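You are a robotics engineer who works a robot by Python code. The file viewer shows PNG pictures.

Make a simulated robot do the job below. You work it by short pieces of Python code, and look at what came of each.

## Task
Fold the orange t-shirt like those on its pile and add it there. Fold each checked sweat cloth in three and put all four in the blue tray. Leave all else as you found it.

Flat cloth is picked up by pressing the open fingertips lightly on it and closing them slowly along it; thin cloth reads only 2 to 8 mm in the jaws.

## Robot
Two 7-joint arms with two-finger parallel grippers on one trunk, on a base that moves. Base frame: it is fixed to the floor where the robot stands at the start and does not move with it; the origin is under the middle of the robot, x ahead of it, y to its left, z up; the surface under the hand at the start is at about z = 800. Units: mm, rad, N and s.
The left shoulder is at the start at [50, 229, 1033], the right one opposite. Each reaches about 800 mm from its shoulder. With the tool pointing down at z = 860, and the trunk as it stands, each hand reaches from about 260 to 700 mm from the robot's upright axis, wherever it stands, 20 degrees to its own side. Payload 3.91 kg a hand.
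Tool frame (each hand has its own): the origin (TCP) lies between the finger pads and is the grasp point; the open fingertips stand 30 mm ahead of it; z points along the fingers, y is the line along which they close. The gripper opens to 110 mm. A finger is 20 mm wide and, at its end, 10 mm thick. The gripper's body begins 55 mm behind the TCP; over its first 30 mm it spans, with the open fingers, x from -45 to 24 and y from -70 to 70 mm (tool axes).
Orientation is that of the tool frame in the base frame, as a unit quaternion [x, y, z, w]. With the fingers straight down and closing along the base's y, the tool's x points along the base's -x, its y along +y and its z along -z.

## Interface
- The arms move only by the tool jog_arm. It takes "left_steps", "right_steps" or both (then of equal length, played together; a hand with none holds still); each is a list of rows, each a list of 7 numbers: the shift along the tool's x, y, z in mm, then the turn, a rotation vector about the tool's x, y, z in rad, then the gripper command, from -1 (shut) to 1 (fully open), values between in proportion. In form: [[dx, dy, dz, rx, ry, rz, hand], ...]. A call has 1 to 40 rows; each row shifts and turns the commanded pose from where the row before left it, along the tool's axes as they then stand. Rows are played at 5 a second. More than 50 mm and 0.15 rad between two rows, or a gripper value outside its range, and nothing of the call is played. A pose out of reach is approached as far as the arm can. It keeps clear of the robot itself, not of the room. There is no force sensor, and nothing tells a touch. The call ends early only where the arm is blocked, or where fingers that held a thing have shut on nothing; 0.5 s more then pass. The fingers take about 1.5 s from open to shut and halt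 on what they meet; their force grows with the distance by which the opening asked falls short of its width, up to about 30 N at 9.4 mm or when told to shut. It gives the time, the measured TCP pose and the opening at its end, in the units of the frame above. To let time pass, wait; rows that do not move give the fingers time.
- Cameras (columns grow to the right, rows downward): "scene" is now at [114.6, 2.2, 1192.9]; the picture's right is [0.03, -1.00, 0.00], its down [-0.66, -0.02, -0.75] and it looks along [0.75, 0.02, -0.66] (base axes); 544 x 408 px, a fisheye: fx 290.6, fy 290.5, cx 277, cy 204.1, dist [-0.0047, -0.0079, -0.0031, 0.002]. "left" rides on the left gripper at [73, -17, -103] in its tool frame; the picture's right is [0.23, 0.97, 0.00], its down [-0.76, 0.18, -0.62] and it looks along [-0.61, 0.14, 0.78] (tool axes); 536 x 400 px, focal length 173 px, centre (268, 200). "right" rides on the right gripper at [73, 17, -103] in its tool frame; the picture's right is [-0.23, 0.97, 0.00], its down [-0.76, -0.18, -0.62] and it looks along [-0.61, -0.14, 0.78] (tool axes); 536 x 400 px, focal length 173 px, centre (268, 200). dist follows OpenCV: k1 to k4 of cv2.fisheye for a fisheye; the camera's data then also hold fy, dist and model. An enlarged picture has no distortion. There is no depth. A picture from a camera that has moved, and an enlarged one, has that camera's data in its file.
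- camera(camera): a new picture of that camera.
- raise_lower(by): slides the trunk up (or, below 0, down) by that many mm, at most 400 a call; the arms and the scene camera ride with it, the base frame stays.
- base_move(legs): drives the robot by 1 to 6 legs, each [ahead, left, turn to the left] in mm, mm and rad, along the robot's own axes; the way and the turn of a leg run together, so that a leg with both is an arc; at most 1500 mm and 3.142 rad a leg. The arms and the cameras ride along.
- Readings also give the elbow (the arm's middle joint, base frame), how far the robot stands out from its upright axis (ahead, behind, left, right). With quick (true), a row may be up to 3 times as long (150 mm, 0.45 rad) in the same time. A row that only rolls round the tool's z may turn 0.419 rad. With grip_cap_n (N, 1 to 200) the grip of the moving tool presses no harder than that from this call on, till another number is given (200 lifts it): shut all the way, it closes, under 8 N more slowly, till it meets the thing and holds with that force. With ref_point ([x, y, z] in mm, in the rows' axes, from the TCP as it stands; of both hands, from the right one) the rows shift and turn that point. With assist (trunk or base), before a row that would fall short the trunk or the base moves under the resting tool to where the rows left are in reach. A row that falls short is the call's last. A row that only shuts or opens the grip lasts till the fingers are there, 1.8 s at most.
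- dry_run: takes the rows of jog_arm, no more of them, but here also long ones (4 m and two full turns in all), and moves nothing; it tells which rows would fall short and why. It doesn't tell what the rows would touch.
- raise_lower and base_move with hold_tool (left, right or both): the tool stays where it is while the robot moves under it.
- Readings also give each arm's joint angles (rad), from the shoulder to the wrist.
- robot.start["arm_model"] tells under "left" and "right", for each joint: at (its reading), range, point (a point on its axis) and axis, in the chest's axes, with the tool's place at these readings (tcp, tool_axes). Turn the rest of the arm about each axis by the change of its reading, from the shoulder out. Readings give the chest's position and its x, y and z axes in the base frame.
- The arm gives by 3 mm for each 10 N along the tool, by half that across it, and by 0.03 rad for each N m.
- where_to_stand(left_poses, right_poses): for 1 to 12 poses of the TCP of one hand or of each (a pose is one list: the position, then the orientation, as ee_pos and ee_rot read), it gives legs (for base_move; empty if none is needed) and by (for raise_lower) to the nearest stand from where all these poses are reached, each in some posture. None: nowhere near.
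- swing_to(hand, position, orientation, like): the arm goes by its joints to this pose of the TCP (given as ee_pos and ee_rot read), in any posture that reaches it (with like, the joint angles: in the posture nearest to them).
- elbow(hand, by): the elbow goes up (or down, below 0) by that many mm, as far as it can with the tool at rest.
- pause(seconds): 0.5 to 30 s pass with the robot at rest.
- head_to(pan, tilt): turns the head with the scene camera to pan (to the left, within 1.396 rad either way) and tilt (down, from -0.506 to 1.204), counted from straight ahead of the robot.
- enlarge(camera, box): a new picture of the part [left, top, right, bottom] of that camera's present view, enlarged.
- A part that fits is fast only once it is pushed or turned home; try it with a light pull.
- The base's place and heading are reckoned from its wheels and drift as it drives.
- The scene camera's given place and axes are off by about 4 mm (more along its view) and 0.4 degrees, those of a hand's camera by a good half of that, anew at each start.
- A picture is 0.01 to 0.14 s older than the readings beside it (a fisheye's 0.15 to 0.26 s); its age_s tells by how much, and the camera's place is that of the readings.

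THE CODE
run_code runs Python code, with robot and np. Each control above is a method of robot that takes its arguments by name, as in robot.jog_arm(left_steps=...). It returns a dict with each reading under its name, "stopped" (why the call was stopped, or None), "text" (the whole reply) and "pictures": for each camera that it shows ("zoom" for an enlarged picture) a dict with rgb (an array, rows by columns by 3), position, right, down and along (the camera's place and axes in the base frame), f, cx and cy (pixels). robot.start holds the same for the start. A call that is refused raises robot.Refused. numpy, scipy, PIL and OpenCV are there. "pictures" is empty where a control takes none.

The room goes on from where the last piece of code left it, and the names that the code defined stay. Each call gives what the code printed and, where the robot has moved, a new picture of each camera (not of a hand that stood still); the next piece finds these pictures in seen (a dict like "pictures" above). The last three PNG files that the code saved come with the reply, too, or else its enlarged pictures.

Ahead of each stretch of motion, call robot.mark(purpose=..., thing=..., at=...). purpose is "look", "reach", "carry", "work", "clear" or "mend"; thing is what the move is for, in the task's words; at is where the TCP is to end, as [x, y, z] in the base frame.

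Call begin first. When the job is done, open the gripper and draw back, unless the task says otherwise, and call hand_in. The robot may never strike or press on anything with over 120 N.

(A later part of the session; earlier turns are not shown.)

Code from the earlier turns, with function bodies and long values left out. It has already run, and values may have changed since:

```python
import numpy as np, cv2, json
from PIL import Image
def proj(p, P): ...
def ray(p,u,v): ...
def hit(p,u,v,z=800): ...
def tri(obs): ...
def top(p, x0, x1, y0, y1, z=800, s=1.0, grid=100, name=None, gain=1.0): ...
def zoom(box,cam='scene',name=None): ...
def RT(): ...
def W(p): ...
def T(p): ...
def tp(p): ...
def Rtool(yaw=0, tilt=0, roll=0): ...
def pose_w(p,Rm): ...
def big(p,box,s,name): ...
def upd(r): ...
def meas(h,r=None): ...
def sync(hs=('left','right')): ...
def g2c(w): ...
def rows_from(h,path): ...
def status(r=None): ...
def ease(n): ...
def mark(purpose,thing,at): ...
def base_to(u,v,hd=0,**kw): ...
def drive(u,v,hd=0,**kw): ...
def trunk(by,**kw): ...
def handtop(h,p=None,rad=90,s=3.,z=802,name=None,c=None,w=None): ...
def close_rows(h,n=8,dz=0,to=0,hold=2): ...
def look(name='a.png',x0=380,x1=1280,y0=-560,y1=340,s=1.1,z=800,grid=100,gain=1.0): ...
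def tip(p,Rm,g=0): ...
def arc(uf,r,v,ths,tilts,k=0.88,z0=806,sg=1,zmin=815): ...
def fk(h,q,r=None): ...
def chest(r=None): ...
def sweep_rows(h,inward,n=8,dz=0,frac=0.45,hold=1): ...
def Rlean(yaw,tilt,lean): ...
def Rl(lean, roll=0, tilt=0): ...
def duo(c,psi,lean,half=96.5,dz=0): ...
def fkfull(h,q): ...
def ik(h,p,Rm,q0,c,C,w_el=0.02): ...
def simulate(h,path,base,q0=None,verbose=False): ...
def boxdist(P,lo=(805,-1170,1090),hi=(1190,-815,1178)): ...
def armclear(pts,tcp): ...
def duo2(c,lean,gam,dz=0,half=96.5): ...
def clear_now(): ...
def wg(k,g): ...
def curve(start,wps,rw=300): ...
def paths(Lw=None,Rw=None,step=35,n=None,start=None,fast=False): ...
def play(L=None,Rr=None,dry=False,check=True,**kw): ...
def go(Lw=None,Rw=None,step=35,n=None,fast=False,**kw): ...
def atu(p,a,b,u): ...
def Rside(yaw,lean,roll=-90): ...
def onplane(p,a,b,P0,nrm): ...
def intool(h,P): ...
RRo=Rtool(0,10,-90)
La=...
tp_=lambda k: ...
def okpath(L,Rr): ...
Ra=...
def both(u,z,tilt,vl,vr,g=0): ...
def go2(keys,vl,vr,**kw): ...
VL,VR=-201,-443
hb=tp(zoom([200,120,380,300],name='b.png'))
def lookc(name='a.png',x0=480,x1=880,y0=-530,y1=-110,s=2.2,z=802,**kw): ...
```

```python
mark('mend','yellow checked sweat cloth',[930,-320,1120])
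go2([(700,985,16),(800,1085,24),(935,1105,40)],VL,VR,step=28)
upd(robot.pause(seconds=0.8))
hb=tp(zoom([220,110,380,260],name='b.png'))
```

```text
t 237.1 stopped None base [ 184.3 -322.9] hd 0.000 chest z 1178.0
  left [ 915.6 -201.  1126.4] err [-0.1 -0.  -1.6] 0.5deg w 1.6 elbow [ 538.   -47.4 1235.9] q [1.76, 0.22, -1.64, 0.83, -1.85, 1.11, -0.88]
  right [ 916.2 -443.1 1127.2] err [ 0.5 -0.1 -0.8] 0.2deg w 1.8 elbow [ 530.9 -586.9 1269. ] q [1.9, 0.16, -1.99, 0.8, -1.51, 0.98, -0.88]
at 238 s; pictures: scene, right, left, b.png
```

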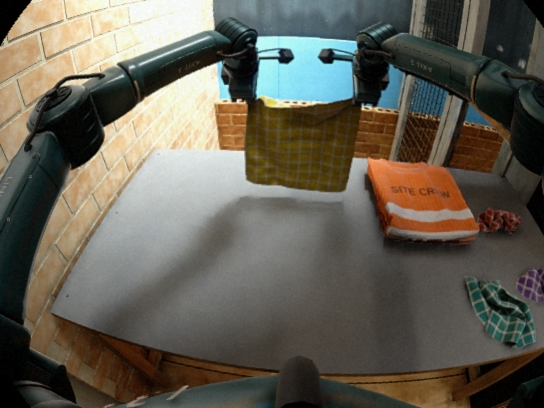

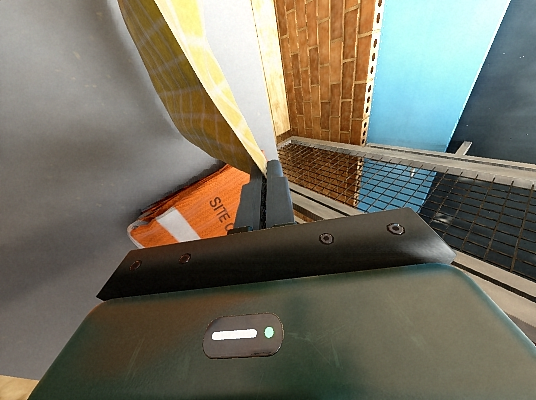

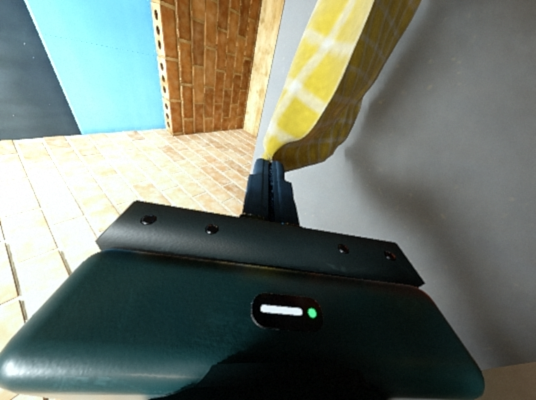

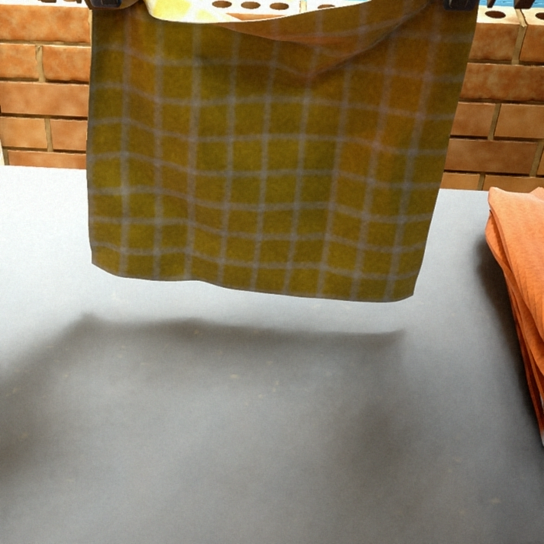

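```python
mark('work','yellow checked sweat cloth',[530,-320,870])
VL,VR=-197,-446
go2([(880,1072,36),(790,1022,30),(660,935,26),(570,870,24),(530,845,24)],VL,VR,step=26)
zz=lookc(x0=460,x1=860)
```

```text
t 242.8 stopped None base [ 184.3 -322.9] hd 0.000 chest z 1178.8
  left [ 518.1 -197.   870.6] err [ 0.3  0.  -1.8] 0.2deg w 1.6 elbow [ 483.6   87.3 1132.2] q [1.41, 0.69, -2.0, 2.38, -2.47, 1.42, 0.3]
  right [ 517.5 -445.2  872.4] err [-0.2  0.8 -0. ] 0.1deg w 1.8 elbow [ 510.4 -696.1 1196. ] q [1.68, 0.52, -2.25, 2.37, -2.4, 1.25, 0.51]
at 243 s; pictures: scene, right, left, a.png
```

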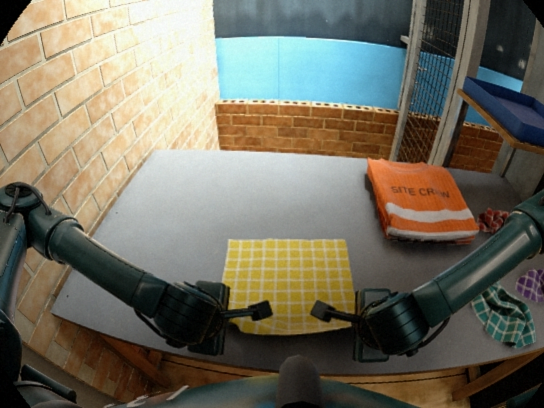

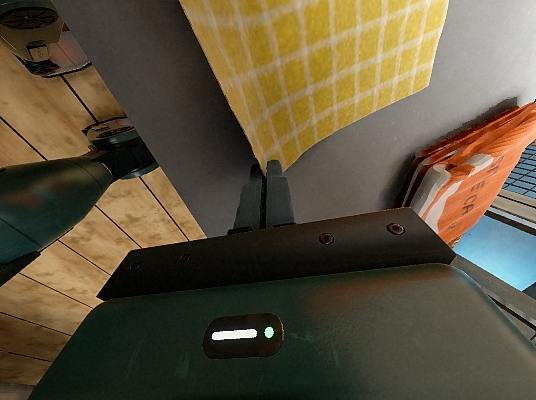

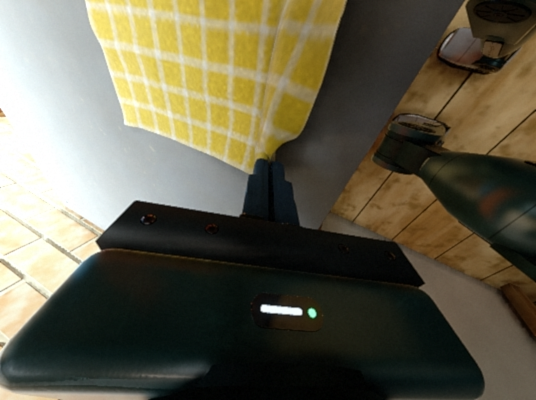

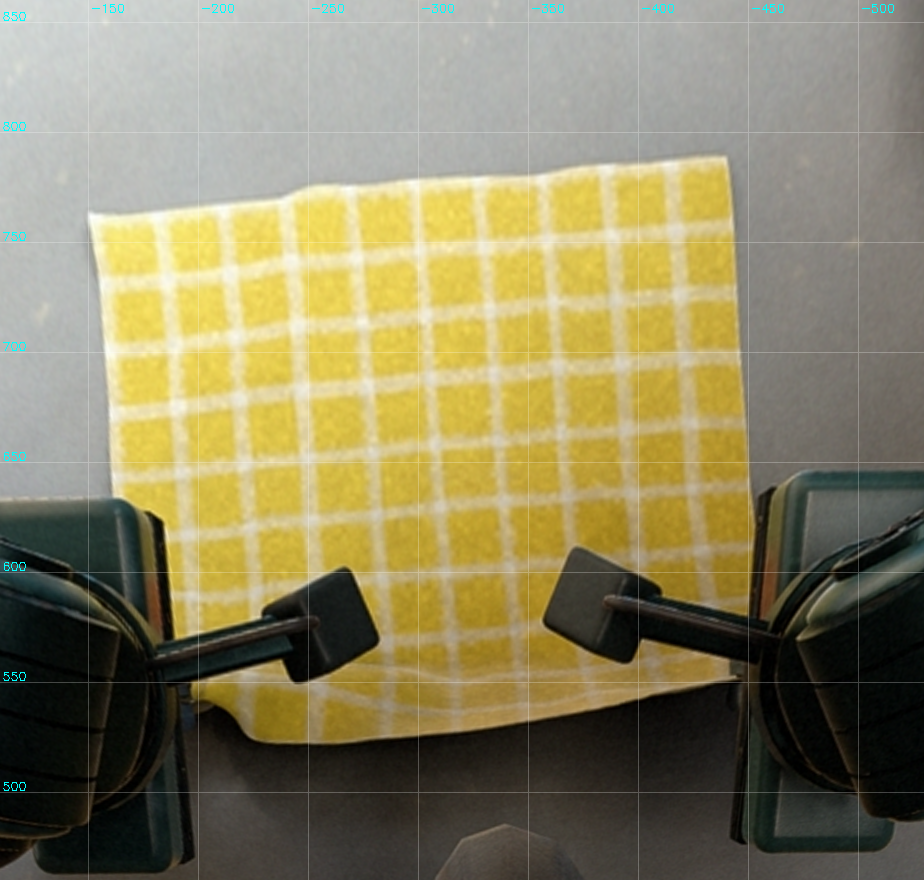

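```python
CF={}
def setcf(FL,FR):
    FL=np.array(FL,float);FR=np.array(FR,float); b=(FL-FR)/np.linalg.norm(FL-FR)
    CF.update(O=(FL+FR)/2,b=b,a=np.array([b[1],-b[0]]),yaw=np.degrees(np.arctan2(-b[0],b[1])),W=np.linalg.norm(FL-FR)); print(CF)
def cfp(d,b,z): q=CF['O']-d*CF['a']+b*CF['b']; return np.array([q[0],q[1],z])
def tocf(P): r=np.asarray(P)[:2]-CF['O']; return np.array([-r@CF['a'],r@CF['b']])
def kL(d,b,z,tilt,g=0): return tip(cfp(d,b,z),Rtool(CF['yaw'],tilt,90),g)
def kR(d,b,z,tilt,g=0): return tip(cfp(d,b,z),Rtool(CF['yaw'],tilt,-90),g)
def tipnow(h): p,Rm=meas(h); return p+30*Rm[:,2]
setcf((763,-151),(789,-440)); print(tocf(tipnow('left')),tocf(tipnow('right')))
bL,bR=121,-128
La=[kL(215,bL,852,12),kL(190,bL,853,-8),kL(165,bL,840,-28),kL(148,bL,816,-42)]
Ra=[kR(228,bR,866,12),kR(190,bR,873,-8),kR(150,bR,852,-28),kR(125,bR,816,-42)]
go(La,Ra,step=18)
zz=lookc(x0=460,x1=860)
```

```text
{'O': array([ 776. , -295.5]), 'b': array([-0.1,  1. ]), 'a': array([1. , 0.1]), 'yaw': np.float64(5.140797928533978), 'W': np.float64(290.1671931835162)}
[235.8 120.2] [ 258.7 -127.1]
Traceback (most recent call last):
  File "code92", line 15, in <module>
    go(La,Ra,step=18)
    ~~^^^^^^^^^^^^^^^
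  File "code73", line 44, in go
    return play(L,Rr,**kw)
  File "code73", line 39, in play
    if 'every row is in reach' not in t: raise RuntimeError('dry run: '+t)
                                         ^^^^^^^^^^^^^^^^^^^^^^^^^^^^^^^^^
RuntimeError: dry run: right hand would fall short: row 20 (row 20: the arm is stretched; short by 8.0 mm and 0.035 rad; the last pose is in reach with the trunk moved by -50.0 mm; with assist the robot looks for a place from which the rows are in reach)
at 243 s; pictures: scene
```

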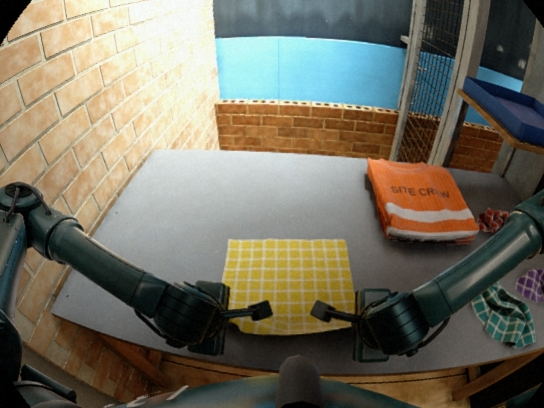

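```python
La=[kL(215,bL,852,12),kL(190,bL,853,-4),kL(165,bL,840,-18),kL(148,bL,816,-28)]
Ra=[kR(228,bR,866,12),kR(190,bR,873,-4),kR(150,bR,852,-18),kR(125,bR,816,-28)]
go(La,Ra,step=18)
zz=lookc(x0=460,x1=860)
```

```text
t 246.4 stopped None base [ 184.3 -322.9] hd 0.000 chest z 1178.3
  left [ 631.4 -187.5  840.8] err [-0.4 -0.5 -1.7] 0.3deg w 1.6 elbow [ 517.9   17.5 1112.1] q [1.35, 0.44, -1.77, 1.24, -1.28, 1.53, -0.71]
  right [ 676.5 -432.   841.8] err [-0.5  0.9 -0.7] 0.3deg w 1.8 elbow [ 541.1 -581.1 1132.1] q [1.45, 0.14, -2.04, 0.85, -1.07, 1.55, -1.05]
at 247 s; pictures: scene, right, left, a.png
```

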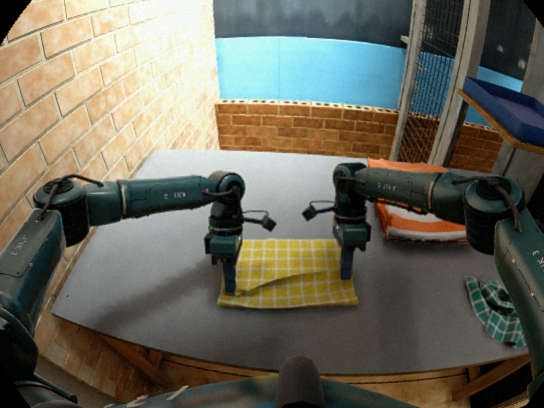

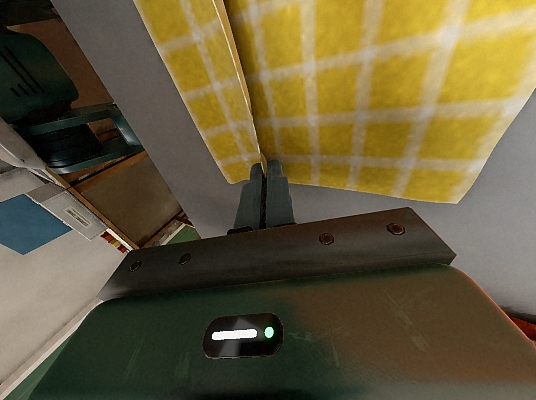

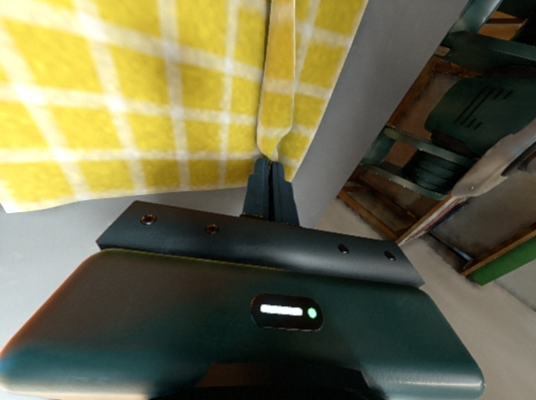

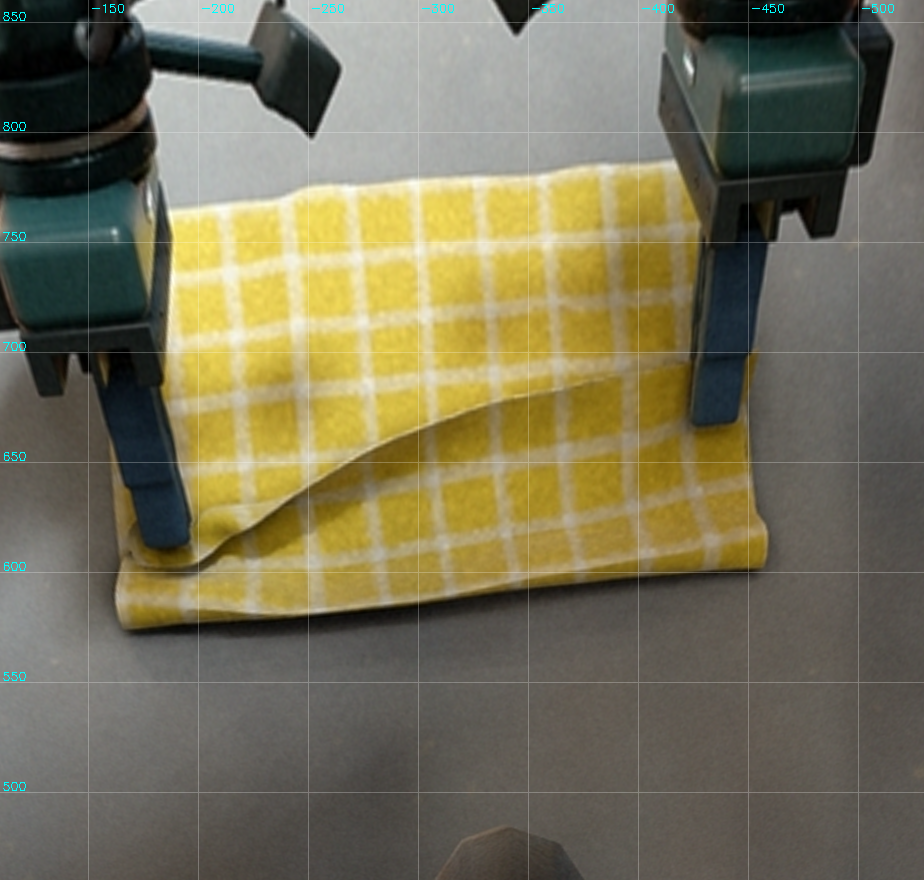

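```python
mark('clear','yellow checked sweat cloth',cfp(40,0,860))
La=[kL(152,bL,818,-16,26),kL(152,bL,809,-2,32),kL(115,bL,807,0,32),kL(75,bL,808,0,32),kL(50,bL+2,830,0,32),kL(27,bL+6,835,0,32)]
Ra=[kR(126,bR,816,-16,20),kR(122,bR,809,-2,26),kR(100,bR,807,0,26),kR(72,bR,808,0,26),kR(50,bR,830,0,30),kR(27,bR-1,835,0,32)]
go(La,Ra,step=14)
zz=lookc(x0=500,x1=860)
```

```text
t 251.4 stopped None base [ 184.3 -322.9] hd 0.000 chest z 1179.1
  left [ 738.3 -171.5  863.7] err [ 0.6 -0.1 -1.3] 0.3deg w 32.1 elbow [ 522.2   18.5 1139.9] q [1.45, 0.44, -1.79, 1.22, -1.59, 1.29, -0.68]
  right [ 760.  -425.9  864.3] err [-0.7  0.5 -0.7] 0.3deg w 32.4 elbow [ 542.6 -599.7 1166.9] q [1.56, 0.2, -2.05, 1.0, -1.3, 1.17, -0.93]
at 251 s; pictures: scene, right, left, a.png
```

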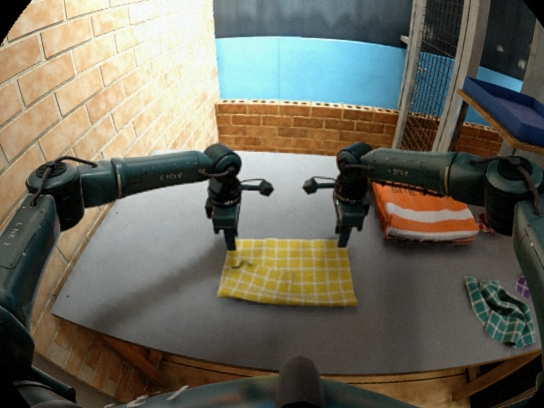

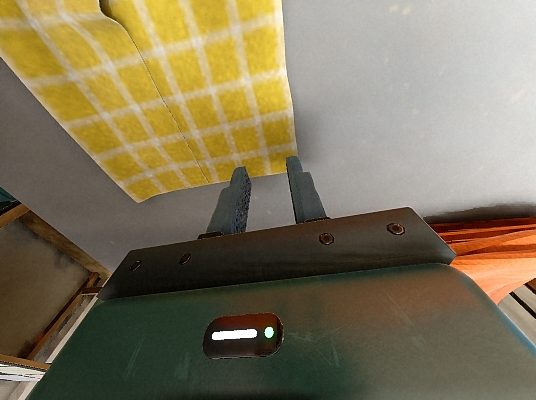

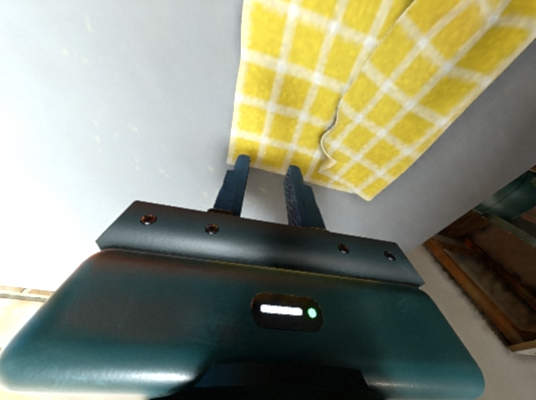

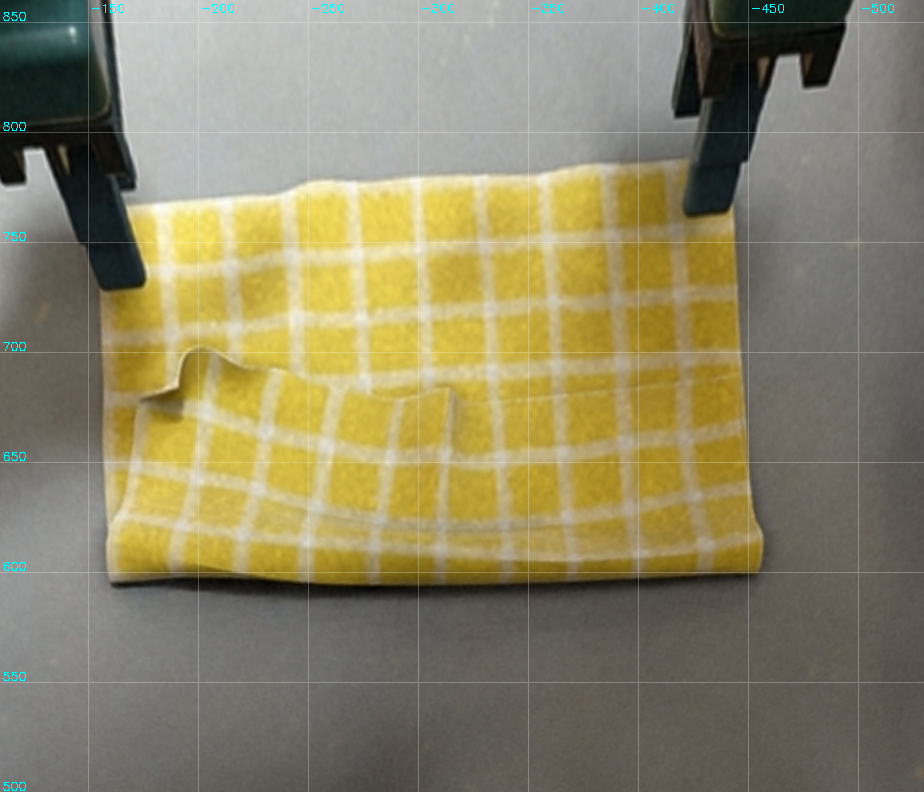

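```python
mark('mend','yellow checked sweat cloth',[640,-190,835])
Rk=Rtool(3,0,90)
go([tip([668,-192,828],Rk,16),tip([663,-193,805.5],Rk,16)],None,step=22,quiet=False)
go([tip([645,-191,805.5],Rk,16),tip([645,-191,815],Rk,16),tip([690,-180,840],Rk,30)],None,step=12,quiet=True)
zz=lookc(x0=500,x1=860)
```

```text
t 252.7 stopped None base [ 184.3 -322.9] hd 0.000 chest z 1179.1
  left [ 663.6 -192.8  834. ] err [ 0.6  0.2 -1.5] 0.4deg w 16.1 elbow [ 511.5   41.3 1133.9] q [1.43, 0.52, -1.87, 1.54, -1.7, 1.21, -0.45]
  right [ 760.  -426.2  864.5] err [-0.6  0.2 -0.5] 0.3deg w 32.4 elbow [ 542.6 -599.7 1166.9] q [1.56, 0.2, -2.05, 1.0, -1.3, 1.17, -0.92]
at 255 s; pictures: scene, left, a.png
```

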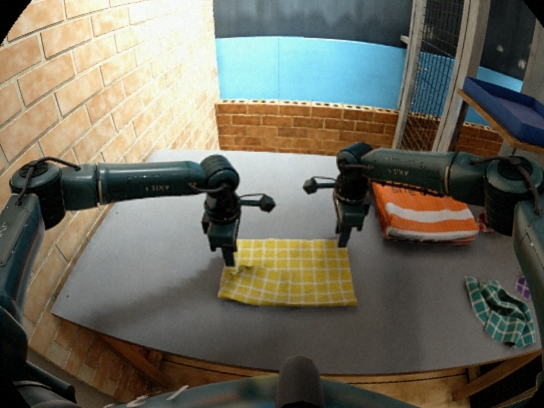

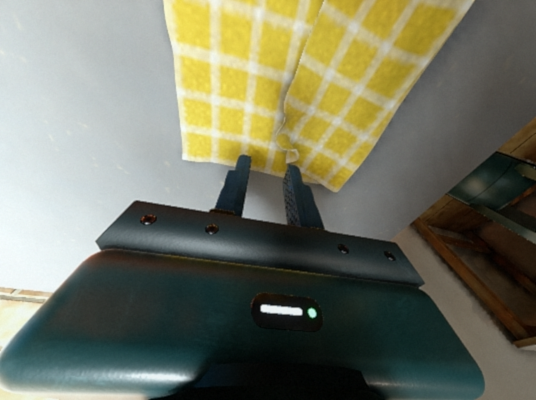

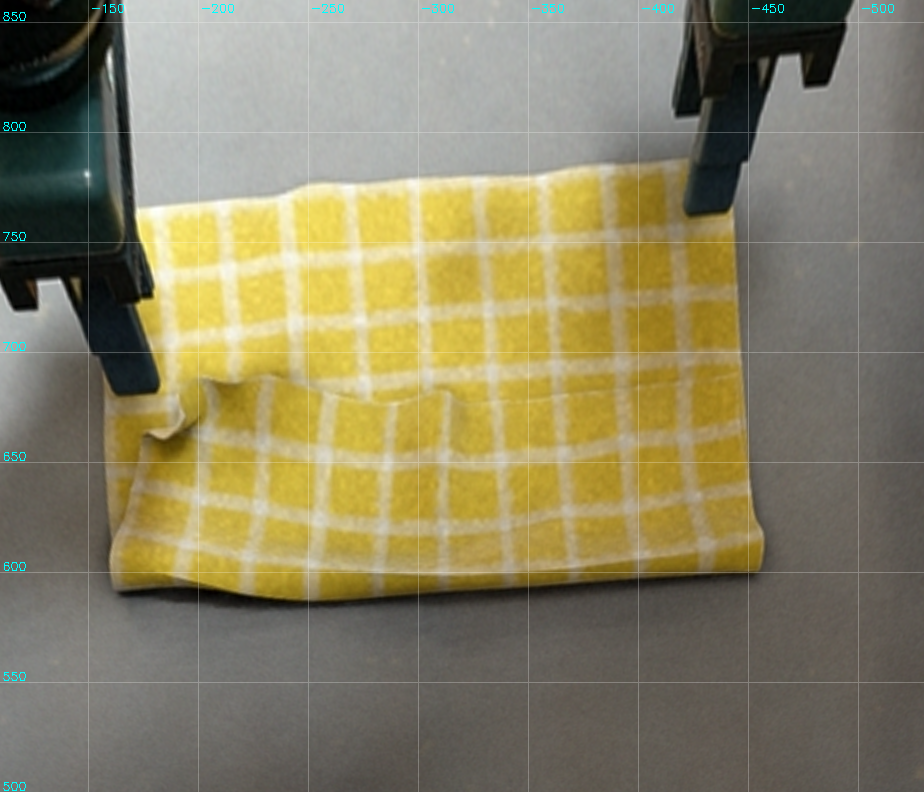

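```python
setcf((763,-149),(789,-440))
mark('reach','yellow checked sweat cloth',cfp(22,0,830))
go([kL(24,129,828,0,30),kL(22,129,813,0,30)],[kR(23,-129,826,0,30),kR(22,-129,813,0,30)],step=25)
def hands(z=802,rad=70,name='a.png'):
    s=3.; n=int(2*rad*s)
    Image.fromarray(np.hstack([handtop('left',z=z,rad=rad)[:n,:n],handtop('right',z=z,rad=rad)[:n,:n]])).save(name)
hands()
```

```text
{'O': array([ 776. , -294.5]), 'b': array([-0.1,  1. ]), 'a': array([1. , 0.1]), 'yaw': np.float64(5.105653367507484), 'W': np.float64(292.15920317525513)}
t 255.7 stopped None base [ 184.3 -322.9] hd 0.000 chest z 1179.1
  left [ 743.  -167.7  841.3] err [ 0.4  0.3 -1.7] 0.4deg w 30.4 elbow [ 523.9   11.3 1127.8] q [1.41, 0.42, -1.8, 1.15, -1.59, 1.25, -0.73]
  right [ 765.1 -424.3  842.1] err [-0.5  0.7 -0.9] 0.4deg w 29.4 elbow [ 542.6 -588.2 1149.9] q [1.51, 0.17, -2.05, 0.91, -1.3, 1.15, -0.96]
at 256 s; pictures: scene, right, left, a.png
```

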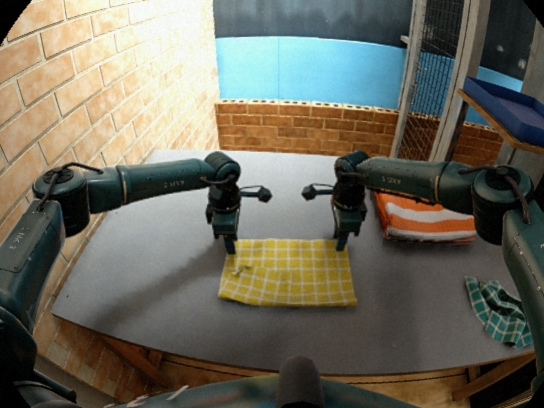

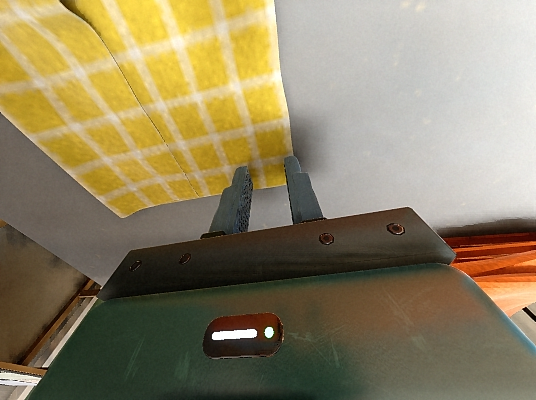

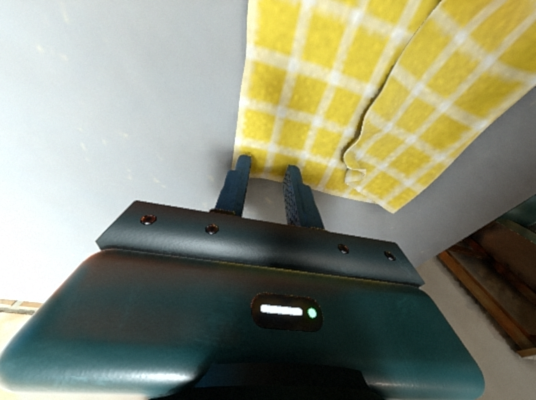

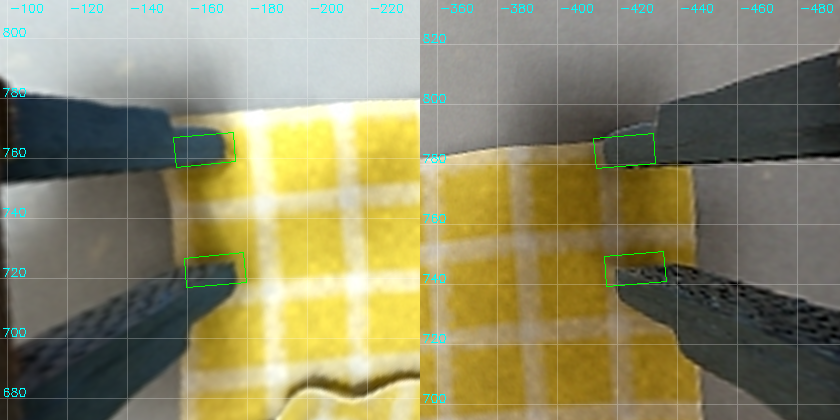

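```python
OFF={'left':np.array([10.,-4,0]),'right':np.array([0.,-5,0])}
def kL(d,b,z,tilt,g=0,roll=90): return tip(cfp(d,b,z)+OFF['left'],Rtool(CF['yaw'],tilt,roll),g)
def kR(d,b,z,tilt,g=0,roll=-90): return tip(cfp(d,b,z)+OFF['right'],Rtool(CF['yaw'],tilt,roll),g)
go([kL(22,130,808,0,30),kL(22,130,799,0,30)],[kR(22,-129,808,0,30),kR(22,-129,798.5,0,30)],n=3)
play(sweep_rows('left',-CF['a'],n=6),sweep_rows('right',-CF['a'],n=6))
mark('work','yellow checked sweat cloth',cfp(145,0,845))
go([kL(41,130,822,0)],[kR(41,-129,822,0)],n=2)
a=zoom([190,100,350,220],'left'); b=zoom([190,100,350,220],'right')
Image.fromarray(np.hstack([a['rgb'],b['rgb']])).resize((804,300)).save('a.png')
```

```text
t 256.7 stopped None base [ 184.3 -322.9] hd 0.000 chest z 1179.4
  left [ 754.  -170.7  832.4] err [1.5 0.3 3.4] 0.4deg w 30.1 elbow [ 526.1   -2.4 1121. ] q [1.39, 0.37, -1.79, 1.06, -1.59, 1.24, -0.77]
  right [ 765.6 -429.5  830.6] err [0.  0.5 2.1] 0.3deg w 29.4 elbow [ 541.5 -588.3 1141.9] q [1.48, 0.17, -2.05, 0.89, -1.31, 1.13, -0.98]
t 258.3 stopped None base [ 184.3 -322.9] hd 0.000 chest z 1179.1
  left [ 741.1 -172.9  832.3] err [ 2.1 -0.7  3.3] 0.5deg w 5.2 elbow [ 523.4    9.2 1122. ] q [1.39, 0.41, -1.8, 1.15, -1.61, 1.23, -0.71]
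  right [ 752.3 -430.2  830.6] err [0.2 1.  2.1] 0.4deg w 0.0 elbow [ 541.1 -602.2 1149. ] q [1.5, 0.21, -2.06, 1.0, -1.33, 1.1, -0.92]
t 259.3 stopped None base [ 184.3 -322.9] hd 0.000 chest z 1178.0
  left [ 733.8 -172.2  850.7] err [ 0.2  0.5 -1.3] 0.3deg w 1.3 elbow [ 521.3   20.  1133. ] q [1.43, 0.45, -1.79, 1.23, -1.6, 1.26, -0.67]
  right [ 746.3 -431.7  851.8] err [-0.3 -0.1 -0.2] 0.4deg w 0.0 elbow [ 540.4 -610.2 1168.9] q [1.57, 0.24, -2.09, 1.09, -1.3, 1.11, -0.88]
at 259 s; pictures: scene, right, left, a.png
```

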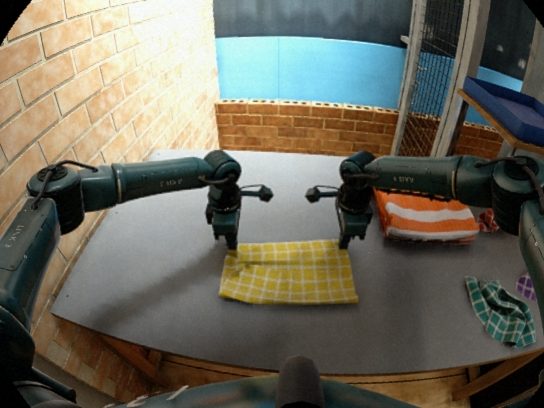

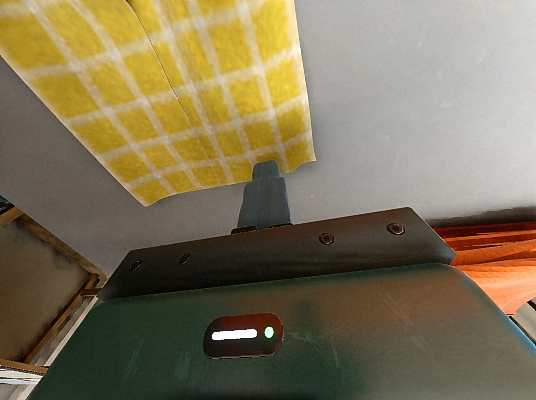

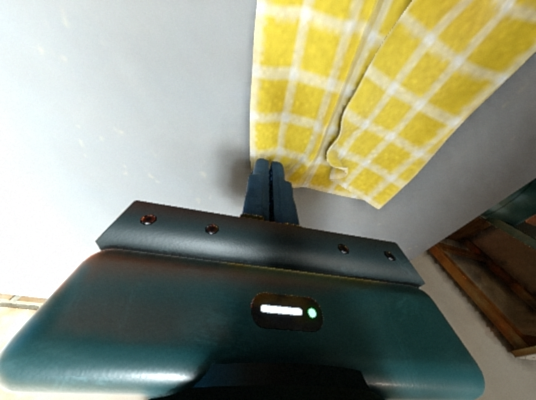

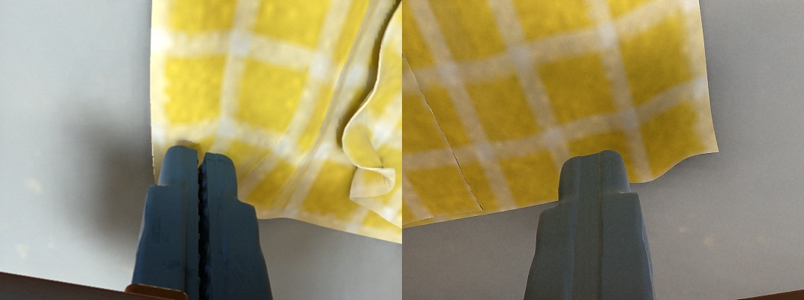

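```python
pr=tp(seen['right']); cr=hit(pr,315,160,803); e2=hit(pr,305,80,802); print(cr,e2)
mark('mend','yellow checked sweat cloth',[762,-430,830])
Rk=Rtool(CF['yaw'],0,-90)
c0=np.array([e2[0]+4-28,cr[1]+17])
print(c0)
go(None,[tip([c0[0],c0[1],816],Rk,38),tip([c0[0],c0[1],808],Rk,38),tip([c0[0],c0[1],797],Rk,38)],n=7)
b=zoom([190,100,350,220],'right')
play(None,sweep_rows('right',-CF['a'],n=10,frac=0.3))
c=zoom([190,100,350,220],'right')
Image.fromarray(np.hstack([b['rgb'],c['rgb']])).resize((804,300)).save('a.png')
```

```text
[ 790.2 -434.2  803. ] [ 781.4 -370.2  802. ]
[ 757.4 -417.2]
t 261.1 stopped None base [ 184.3 -322.9] hd 0.000 chest z 1178.4
  left [ 733.4 -172.2  850.9] err [-0.2  0.4 -1.1] 0.4deg w 1.3 elbow [ 521.3   18.9 1133.1] q [1.43, 0.45, -1.79, 1.23, -1.6, 1.26, -0.67]
  right [ 757.3 -417.2  830.3] err [-0.1  0.   3.3] 0.4deg w 37.6 elbow [ 542.5 -585.4 1147.1] q [1.5, 0.15, -2.08, 0.93, -1.29, 1.11, -0.94]
t 263.4 stopped None base [ 184.3 -322.9] hd 0.000 chest z 1178.2
  left [ 733.6 -172.3  850.7] err [ 0.   0.4 -1.3] 0.3deg w 1.3 elbow [ 521.3   18.9 1133.1] q [1.43, 0.45, -1.79, 1.23, -1.6, 1.26, -0.67]
  right [ 748.2 -417.1  830.4] err [2.2 1.1 3.4] 0.3deg w 2.2 elbow [ 542.7 -593.5 1152.1] q [1.52, 0.18, -2.09, 1.01, -1.31, 1.09, -0.88]
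at 263 s; pictures: scene, right, a.png
```

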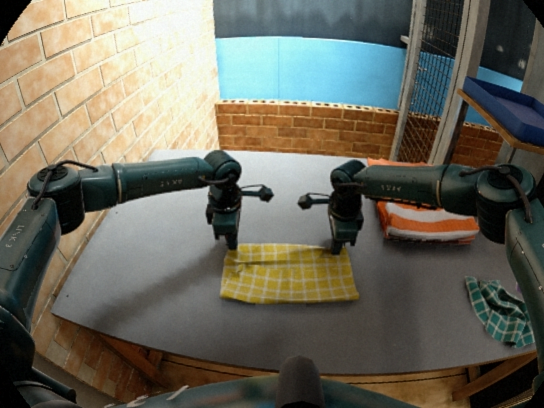

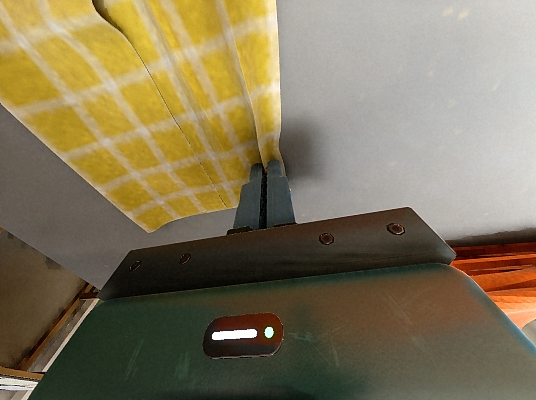

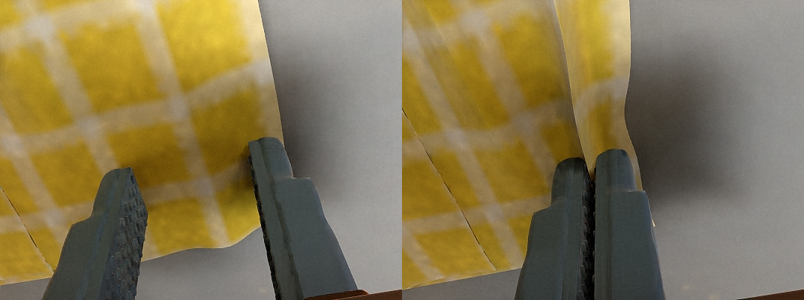

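```python
zz=lookc(x0=540,x1=840)
print(tipnow('left')-OFF['left'],tipnow('right')-OFF['right'])
```

```text
[ 723.6 -168.3  820.7] [ 748.3 -412.   800.4]
at 263 s; pictures: a.png
```

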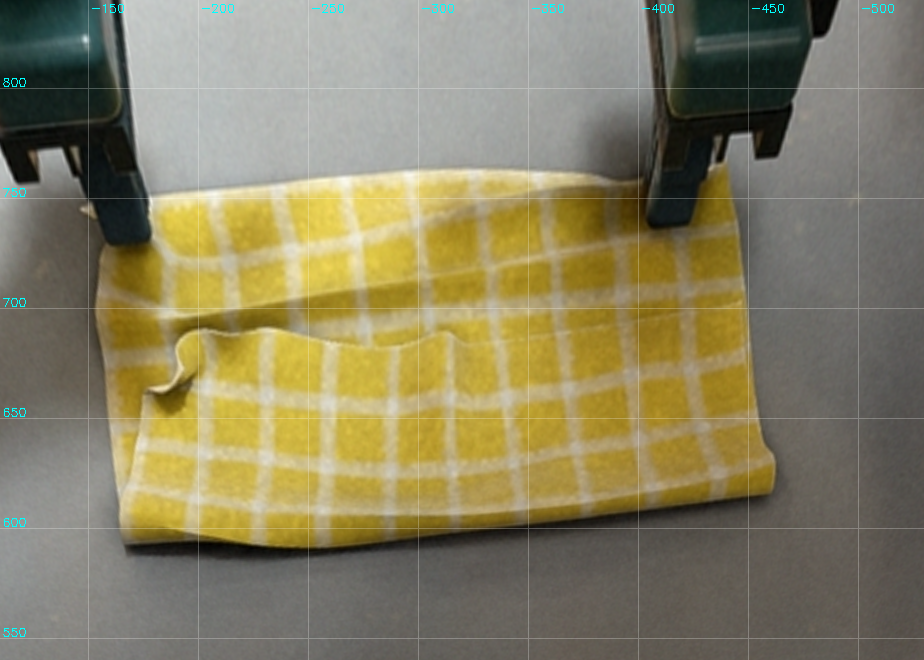

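```python
setcf((765,-147),(798,-437))
bL=tocf(tipnow('left')-OFF['left'])[1]; bR=tocf(tipnow('right')-OFF['right'])[1]; print(tocf(tipnow('left')-OFF['left']),tocf(tipnow('right')-OFF['right']))
mark('work','yellow checked sweat cloth',cfp(135,0,845))
La=[kL(55,bL,840,0),kL(88,bL,852,10),kL(118,bL,841,24),kL(134,bL,819,36)]
Ra=[kR(58,bR,828,0),kR(88,bR,841,10),kR(112,bR,834,24),kR(124,bR,819,36)]
go(La,Ra,step=16)
zz=lookc(x0=540,x1=840,name='b.png')
mark('clear','yellow checked sweat cloth',cfp(170,0,880))
La=[kL(134,bL,821,28,24),kL(150,bL,820,18,28),kL(175,bL,824,10,28),kL(175,bL+8,860,0,32)]
Ra=[kR(124,bR,821,28,24),kR(142,bR,820,18,28),kR(172,bR,824,10,28),kR(175,bR-8,860,0,32)]
go(La,Ra,step=14)
zz=lookc(x0=540,x1=840,z=808)
```

```text
{'O': array([ 781.5, -292. ]), 'b': array([-0.1,  1. ]), 'a': array([1. , 0.1]), 'yaw': np.float64(6.491939577470666), 'W': np.float64(291.8715470887836)}
[ 43.5 129.5] [  46.6 -115.5]
t 266.7 stopped None base [ 184.3 -322.9] hd 0.000 chest z 1179.0
  left [ 626.6 -184.5  842. ] err [ 0.4  0.  -1.3] 0.2deg w 1.3 elbow [ 491.2   73.7 1125. ] q [1.4, 0.64, -2.04, 2.06, -2.65, 1.29, 0.33]
  right [ 653.8 -426.9  842.6] err [-0.1  0.9 -0.7] 0.2deg w 2.2 elbow [ 515.3 -688.  1164.1] q [1.56, 0.5, -2.2, 1.95, -2.59, 1.03, 0.27]
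t 270.0 stopped None base [ 184.3 -322.9] hd 0.000 chest z 1178.5
  left [ 601.8 -179.1  889.1] err [-0.3  0.  -0.9] 0.2deg w 31.5 elbow [ 489.2   84.2 1169. ] q [1.56, 0.68, -1.88, 1.9, -1.69, 1.28, -0.22]
  right [ 621.5 -439.1  890.3] err [-0.   0.4  0.3] 0.4deg w 31.3 elbow [ 515.2 -683.8 1219. ] q [1.75, 0.48, -2.12, 1.78, -1.49, 1.08, -0.46]
at 270 s; pictures: scene, right, left, b.png, a.png
```

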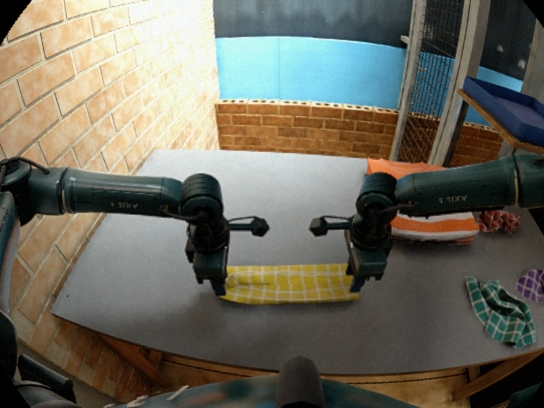

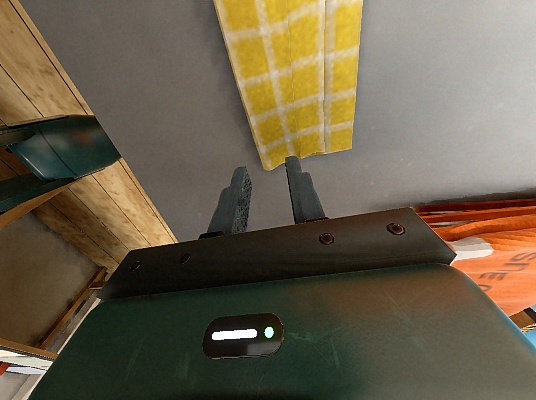

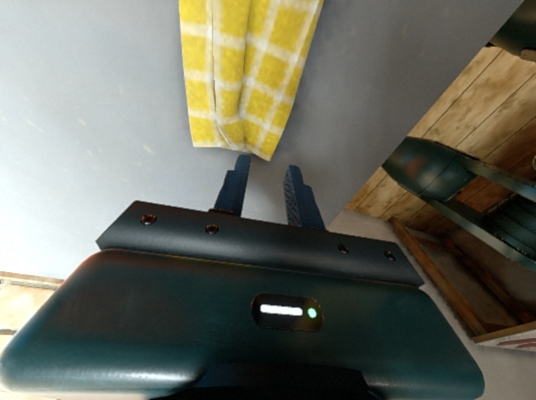

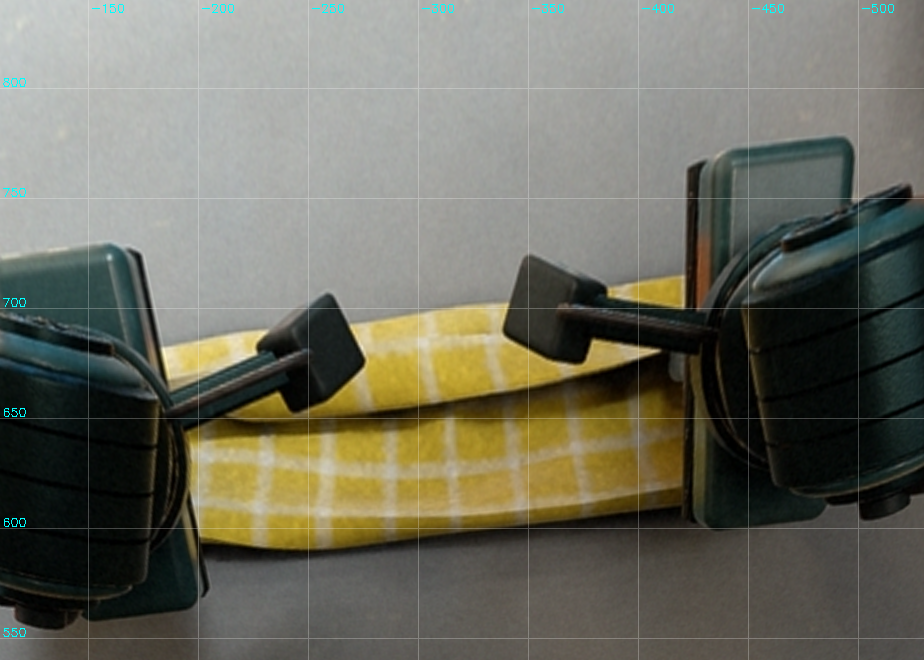

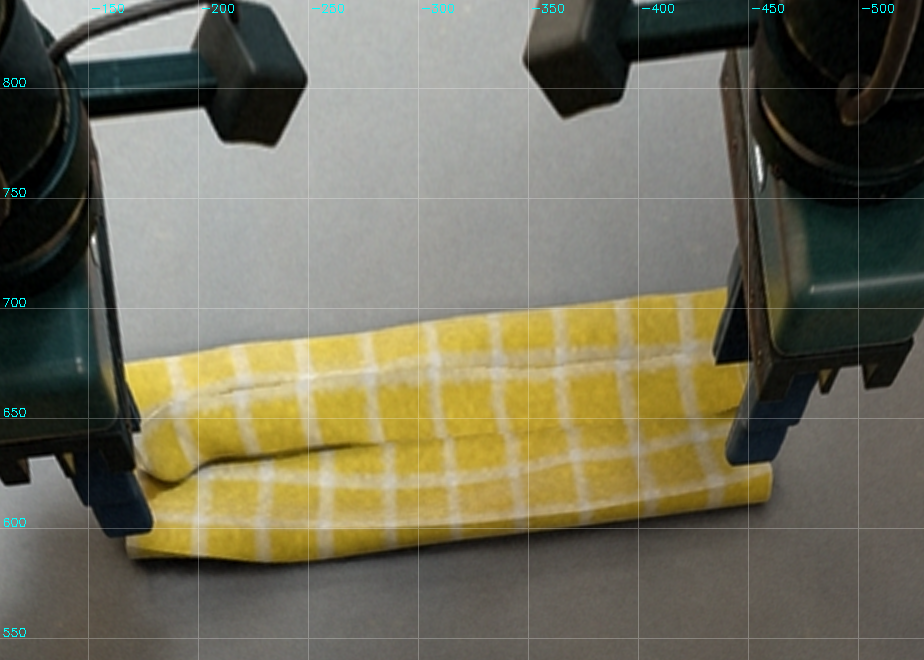

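```python
zl=tp(zoom([160,30,340,170],'left',name='a.png')); zr=tp(zoom([200,30,380,180],'right',name='b.png'))
zs=tp(zoom([215,235,365,325],name='c.png'))
```

```text
at 270 s; pictures: a.png, b.png, c.png
```

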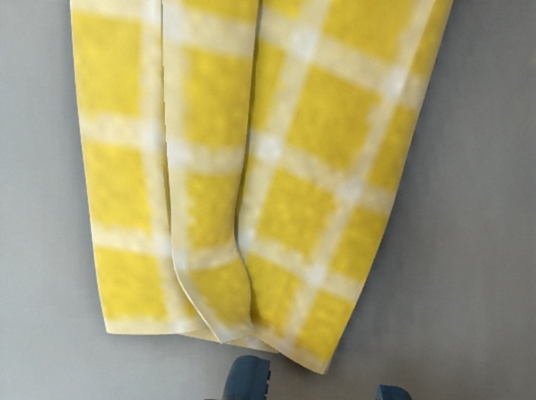

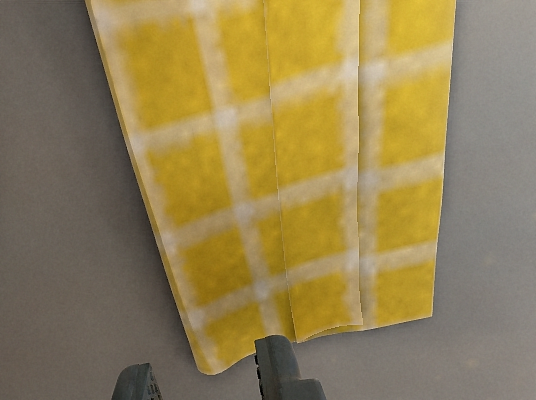

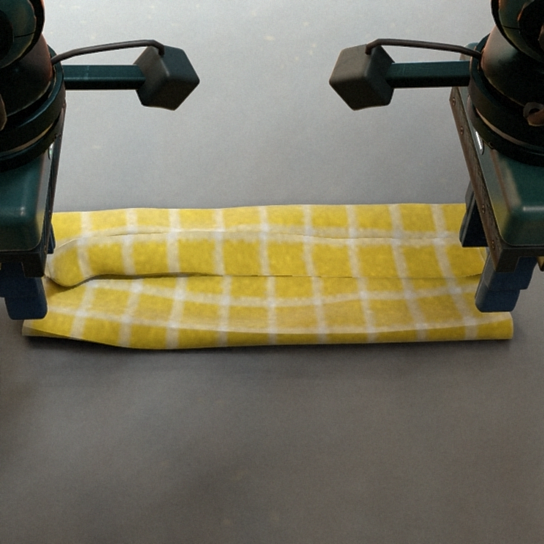

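```python
for n_,p1,p2 in [('R edge1',(358,266),(438,238)),('R edge2',(357,181),(397,238)),('R fold1',(436,254),(433,205)),('R crease1',(286,283),(445,275)),('R near',(197,318),(470,332))]:
    X,e=tri([(zr,*p1),(zs,*p2)]); print(n_,X,tocf(X-OFF['right']),e)
for n_,p1,p2 in [('L edge1',(175,262),(85,238)),('L edge2',(168,157),(128,234)),('L fold1',(93,238),(87,212)),('L crease2',(246,160),(131,274))]:
    X,e=tri([(zl,*p1),(zs,*p2)]); print(n_,X,tocf(X-OFF['left']),e)
for z_ in (808,814):
    print(z_,'R',[tocf(hit(zr,*uv,z_)-OFF['right']) for uv in [(433,316),(360,324),(297,342),(205,374)]])
    print(z_,'L',[tocf(hit(zl,*uv,z_)-OFF['left']) for uv in [(107,332),(175,262),(222,342),(238,240),(326,374)]])
```

```text
R edge1 [ 679.4 -422.   809.2] [ 115.6 -112.7] [1.8938015555104868, 1.893801555510598]
R edge2 [ 678.  -394.9  806.3] [113.9 -85.5] [0.6746691452984425, 0.6746691452984127]
R fold1 [ 709.8 -422.   804.2] [  85.3 -116.1] [2.4853944864460797, 2.485394486446305]
R crease1 [ 651.8 -424.8  809.8] [ 143.3 -112.3] [2.2794725781377267, 2.2794725781377885]
R near [ 615.3 -436.7  807. ] [ 181. -120.] [1.6275596165039494, 1.6275596165038468]
L edge1 [ 657.4 -190.3  808.6] [121.3 120.1] [1.9551788181478833, 1.9551788181478846]
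L edge2 [ 666.2 -217.9  803.1] [115.7  91.7] [0.5913304137023737, 0.5913304137024186]
L fold1 [ 689.8 -183.2  792.1] [ 88.3 123.5] [2.2947204377691945, 2.2947204377691066]
L crease2 [ 643.5 -223.6  792.2] [138.9  88.6] [0.06259933609417577, 0.06259933609413626]
808 R [array([  85.4, -142.4]), array([ 114.8, -139.2]), array([ 141.4, -141.3]), array([ 183.6, -147.5])]
808 L [array([ 96.5, 153.8]), array([120.4, 122.3]), array([139.7, 147.7]), array([141. , 110.2]), array([182. , 151.5])]
814 R [array([  87.7, -139.4]), array([ 116.2, -136.3]), array([ 141.9, -138.4]), array([ 182.7, -144.3])]
814 L [array([ 98.5, 150.9]), array([121.7, 120.4]), array([140.3, 145. ]), array([141.6, 108.7]), array([181.3, 148.7])]
at 270 s; pictures: none, as the robot has not moved
```

```python
mark('mend','yellow checked sweat cloth',cfp(215,0,845))
w=56; o=w/2; dzc=(o+5)*np.sin(np.radians(8))
def cL(d,z,b=112): return kL(d+o,b,z+dzc,-8,w)
def cR(d,z,b=-112): return kR(d+o,b,z+dzc,-8,w)
go([cL(112,830),cL(110,807)],[cR(108,830),cR(106,804.5)],step=20)
go([cL(135,807),cL(160,809),cL(190,813),cL(200,835)],[cR(132,804.5),cR(158,806.5),cR(190,811),cR(200,835)],step=12)
zs=tp(zoom([215,235,365,325],name='c.png'))
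```

```text
t 271.1 stopped None base [ 184.3 -322.9] hd 0.000 chest z 1178.5
  left [ 646.4 -199.9  840. ] err [ 0.6 -0.1 -1.3] 0.2deg w 55.8 elbow [ 515.2   34.4 1133.9] q [1.43, 0.5, -1.85, 1.5, -1.54, 1.28, -0.45]
  right [ 665.1 -422.2  838.3] err [-0.1  0.8 -0.5] 0.3deg w 56.5 elbow [ 534.7 -634.7 1166.9] q [1.57, 0.32, -2.08, 1.36, -1.33, 1.16, -0.72]
t 273.7 stopped None base [ 184.3 -322.9] hd 0.000 chest z 1179.1
  left [ 556.5 -209.7  868.3] err [ 0.1  0.3 -1. ] 0.2deg w 55.8 elbow [ 500.6   65.7 1153.9] q [1.5, 0.61, -1.89, 1.92, -1.61, 1.27, -0.15]
  right [ 571.4 -433.2  869.4] err [-0.3  0.4  0.1] 0.2deg w 56.5 elbow [ 517.9 -679.3 1206.9] q [1.71, 0.47, -2.14, 1.84, -1.44, 1.1, -0.42]
at 274 s; pictures: scene, right, left, c.png
```

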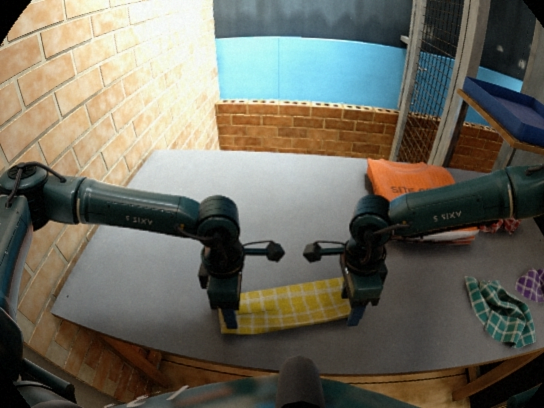

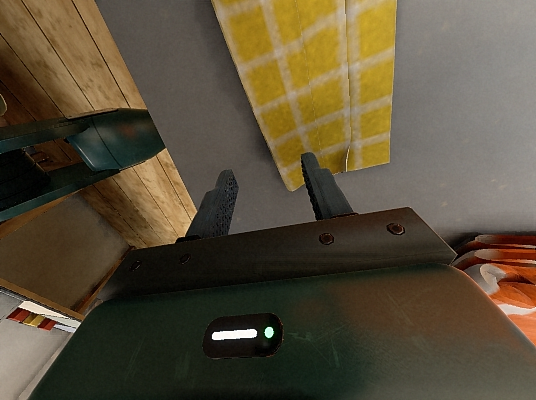

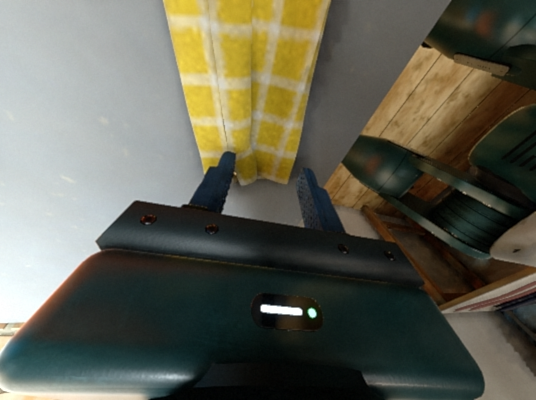

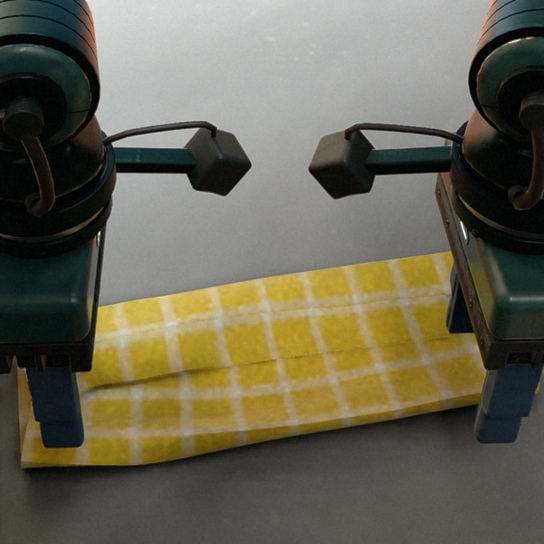

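```python
def handtop2(h,c,z=808,rad=90,s=3.):
    return handtop(h,z=z,rad=rad,s=s,c=[c[0],c[1],z])[:int(2*rad*s),:int(2*rad*s)]
Image.fromarray(np.hstack([handtop2('left',(590,-230)),handtop2('right',(620,-400))])).save('a.png')
```

```text
at 274 s; pictures: a.png
```

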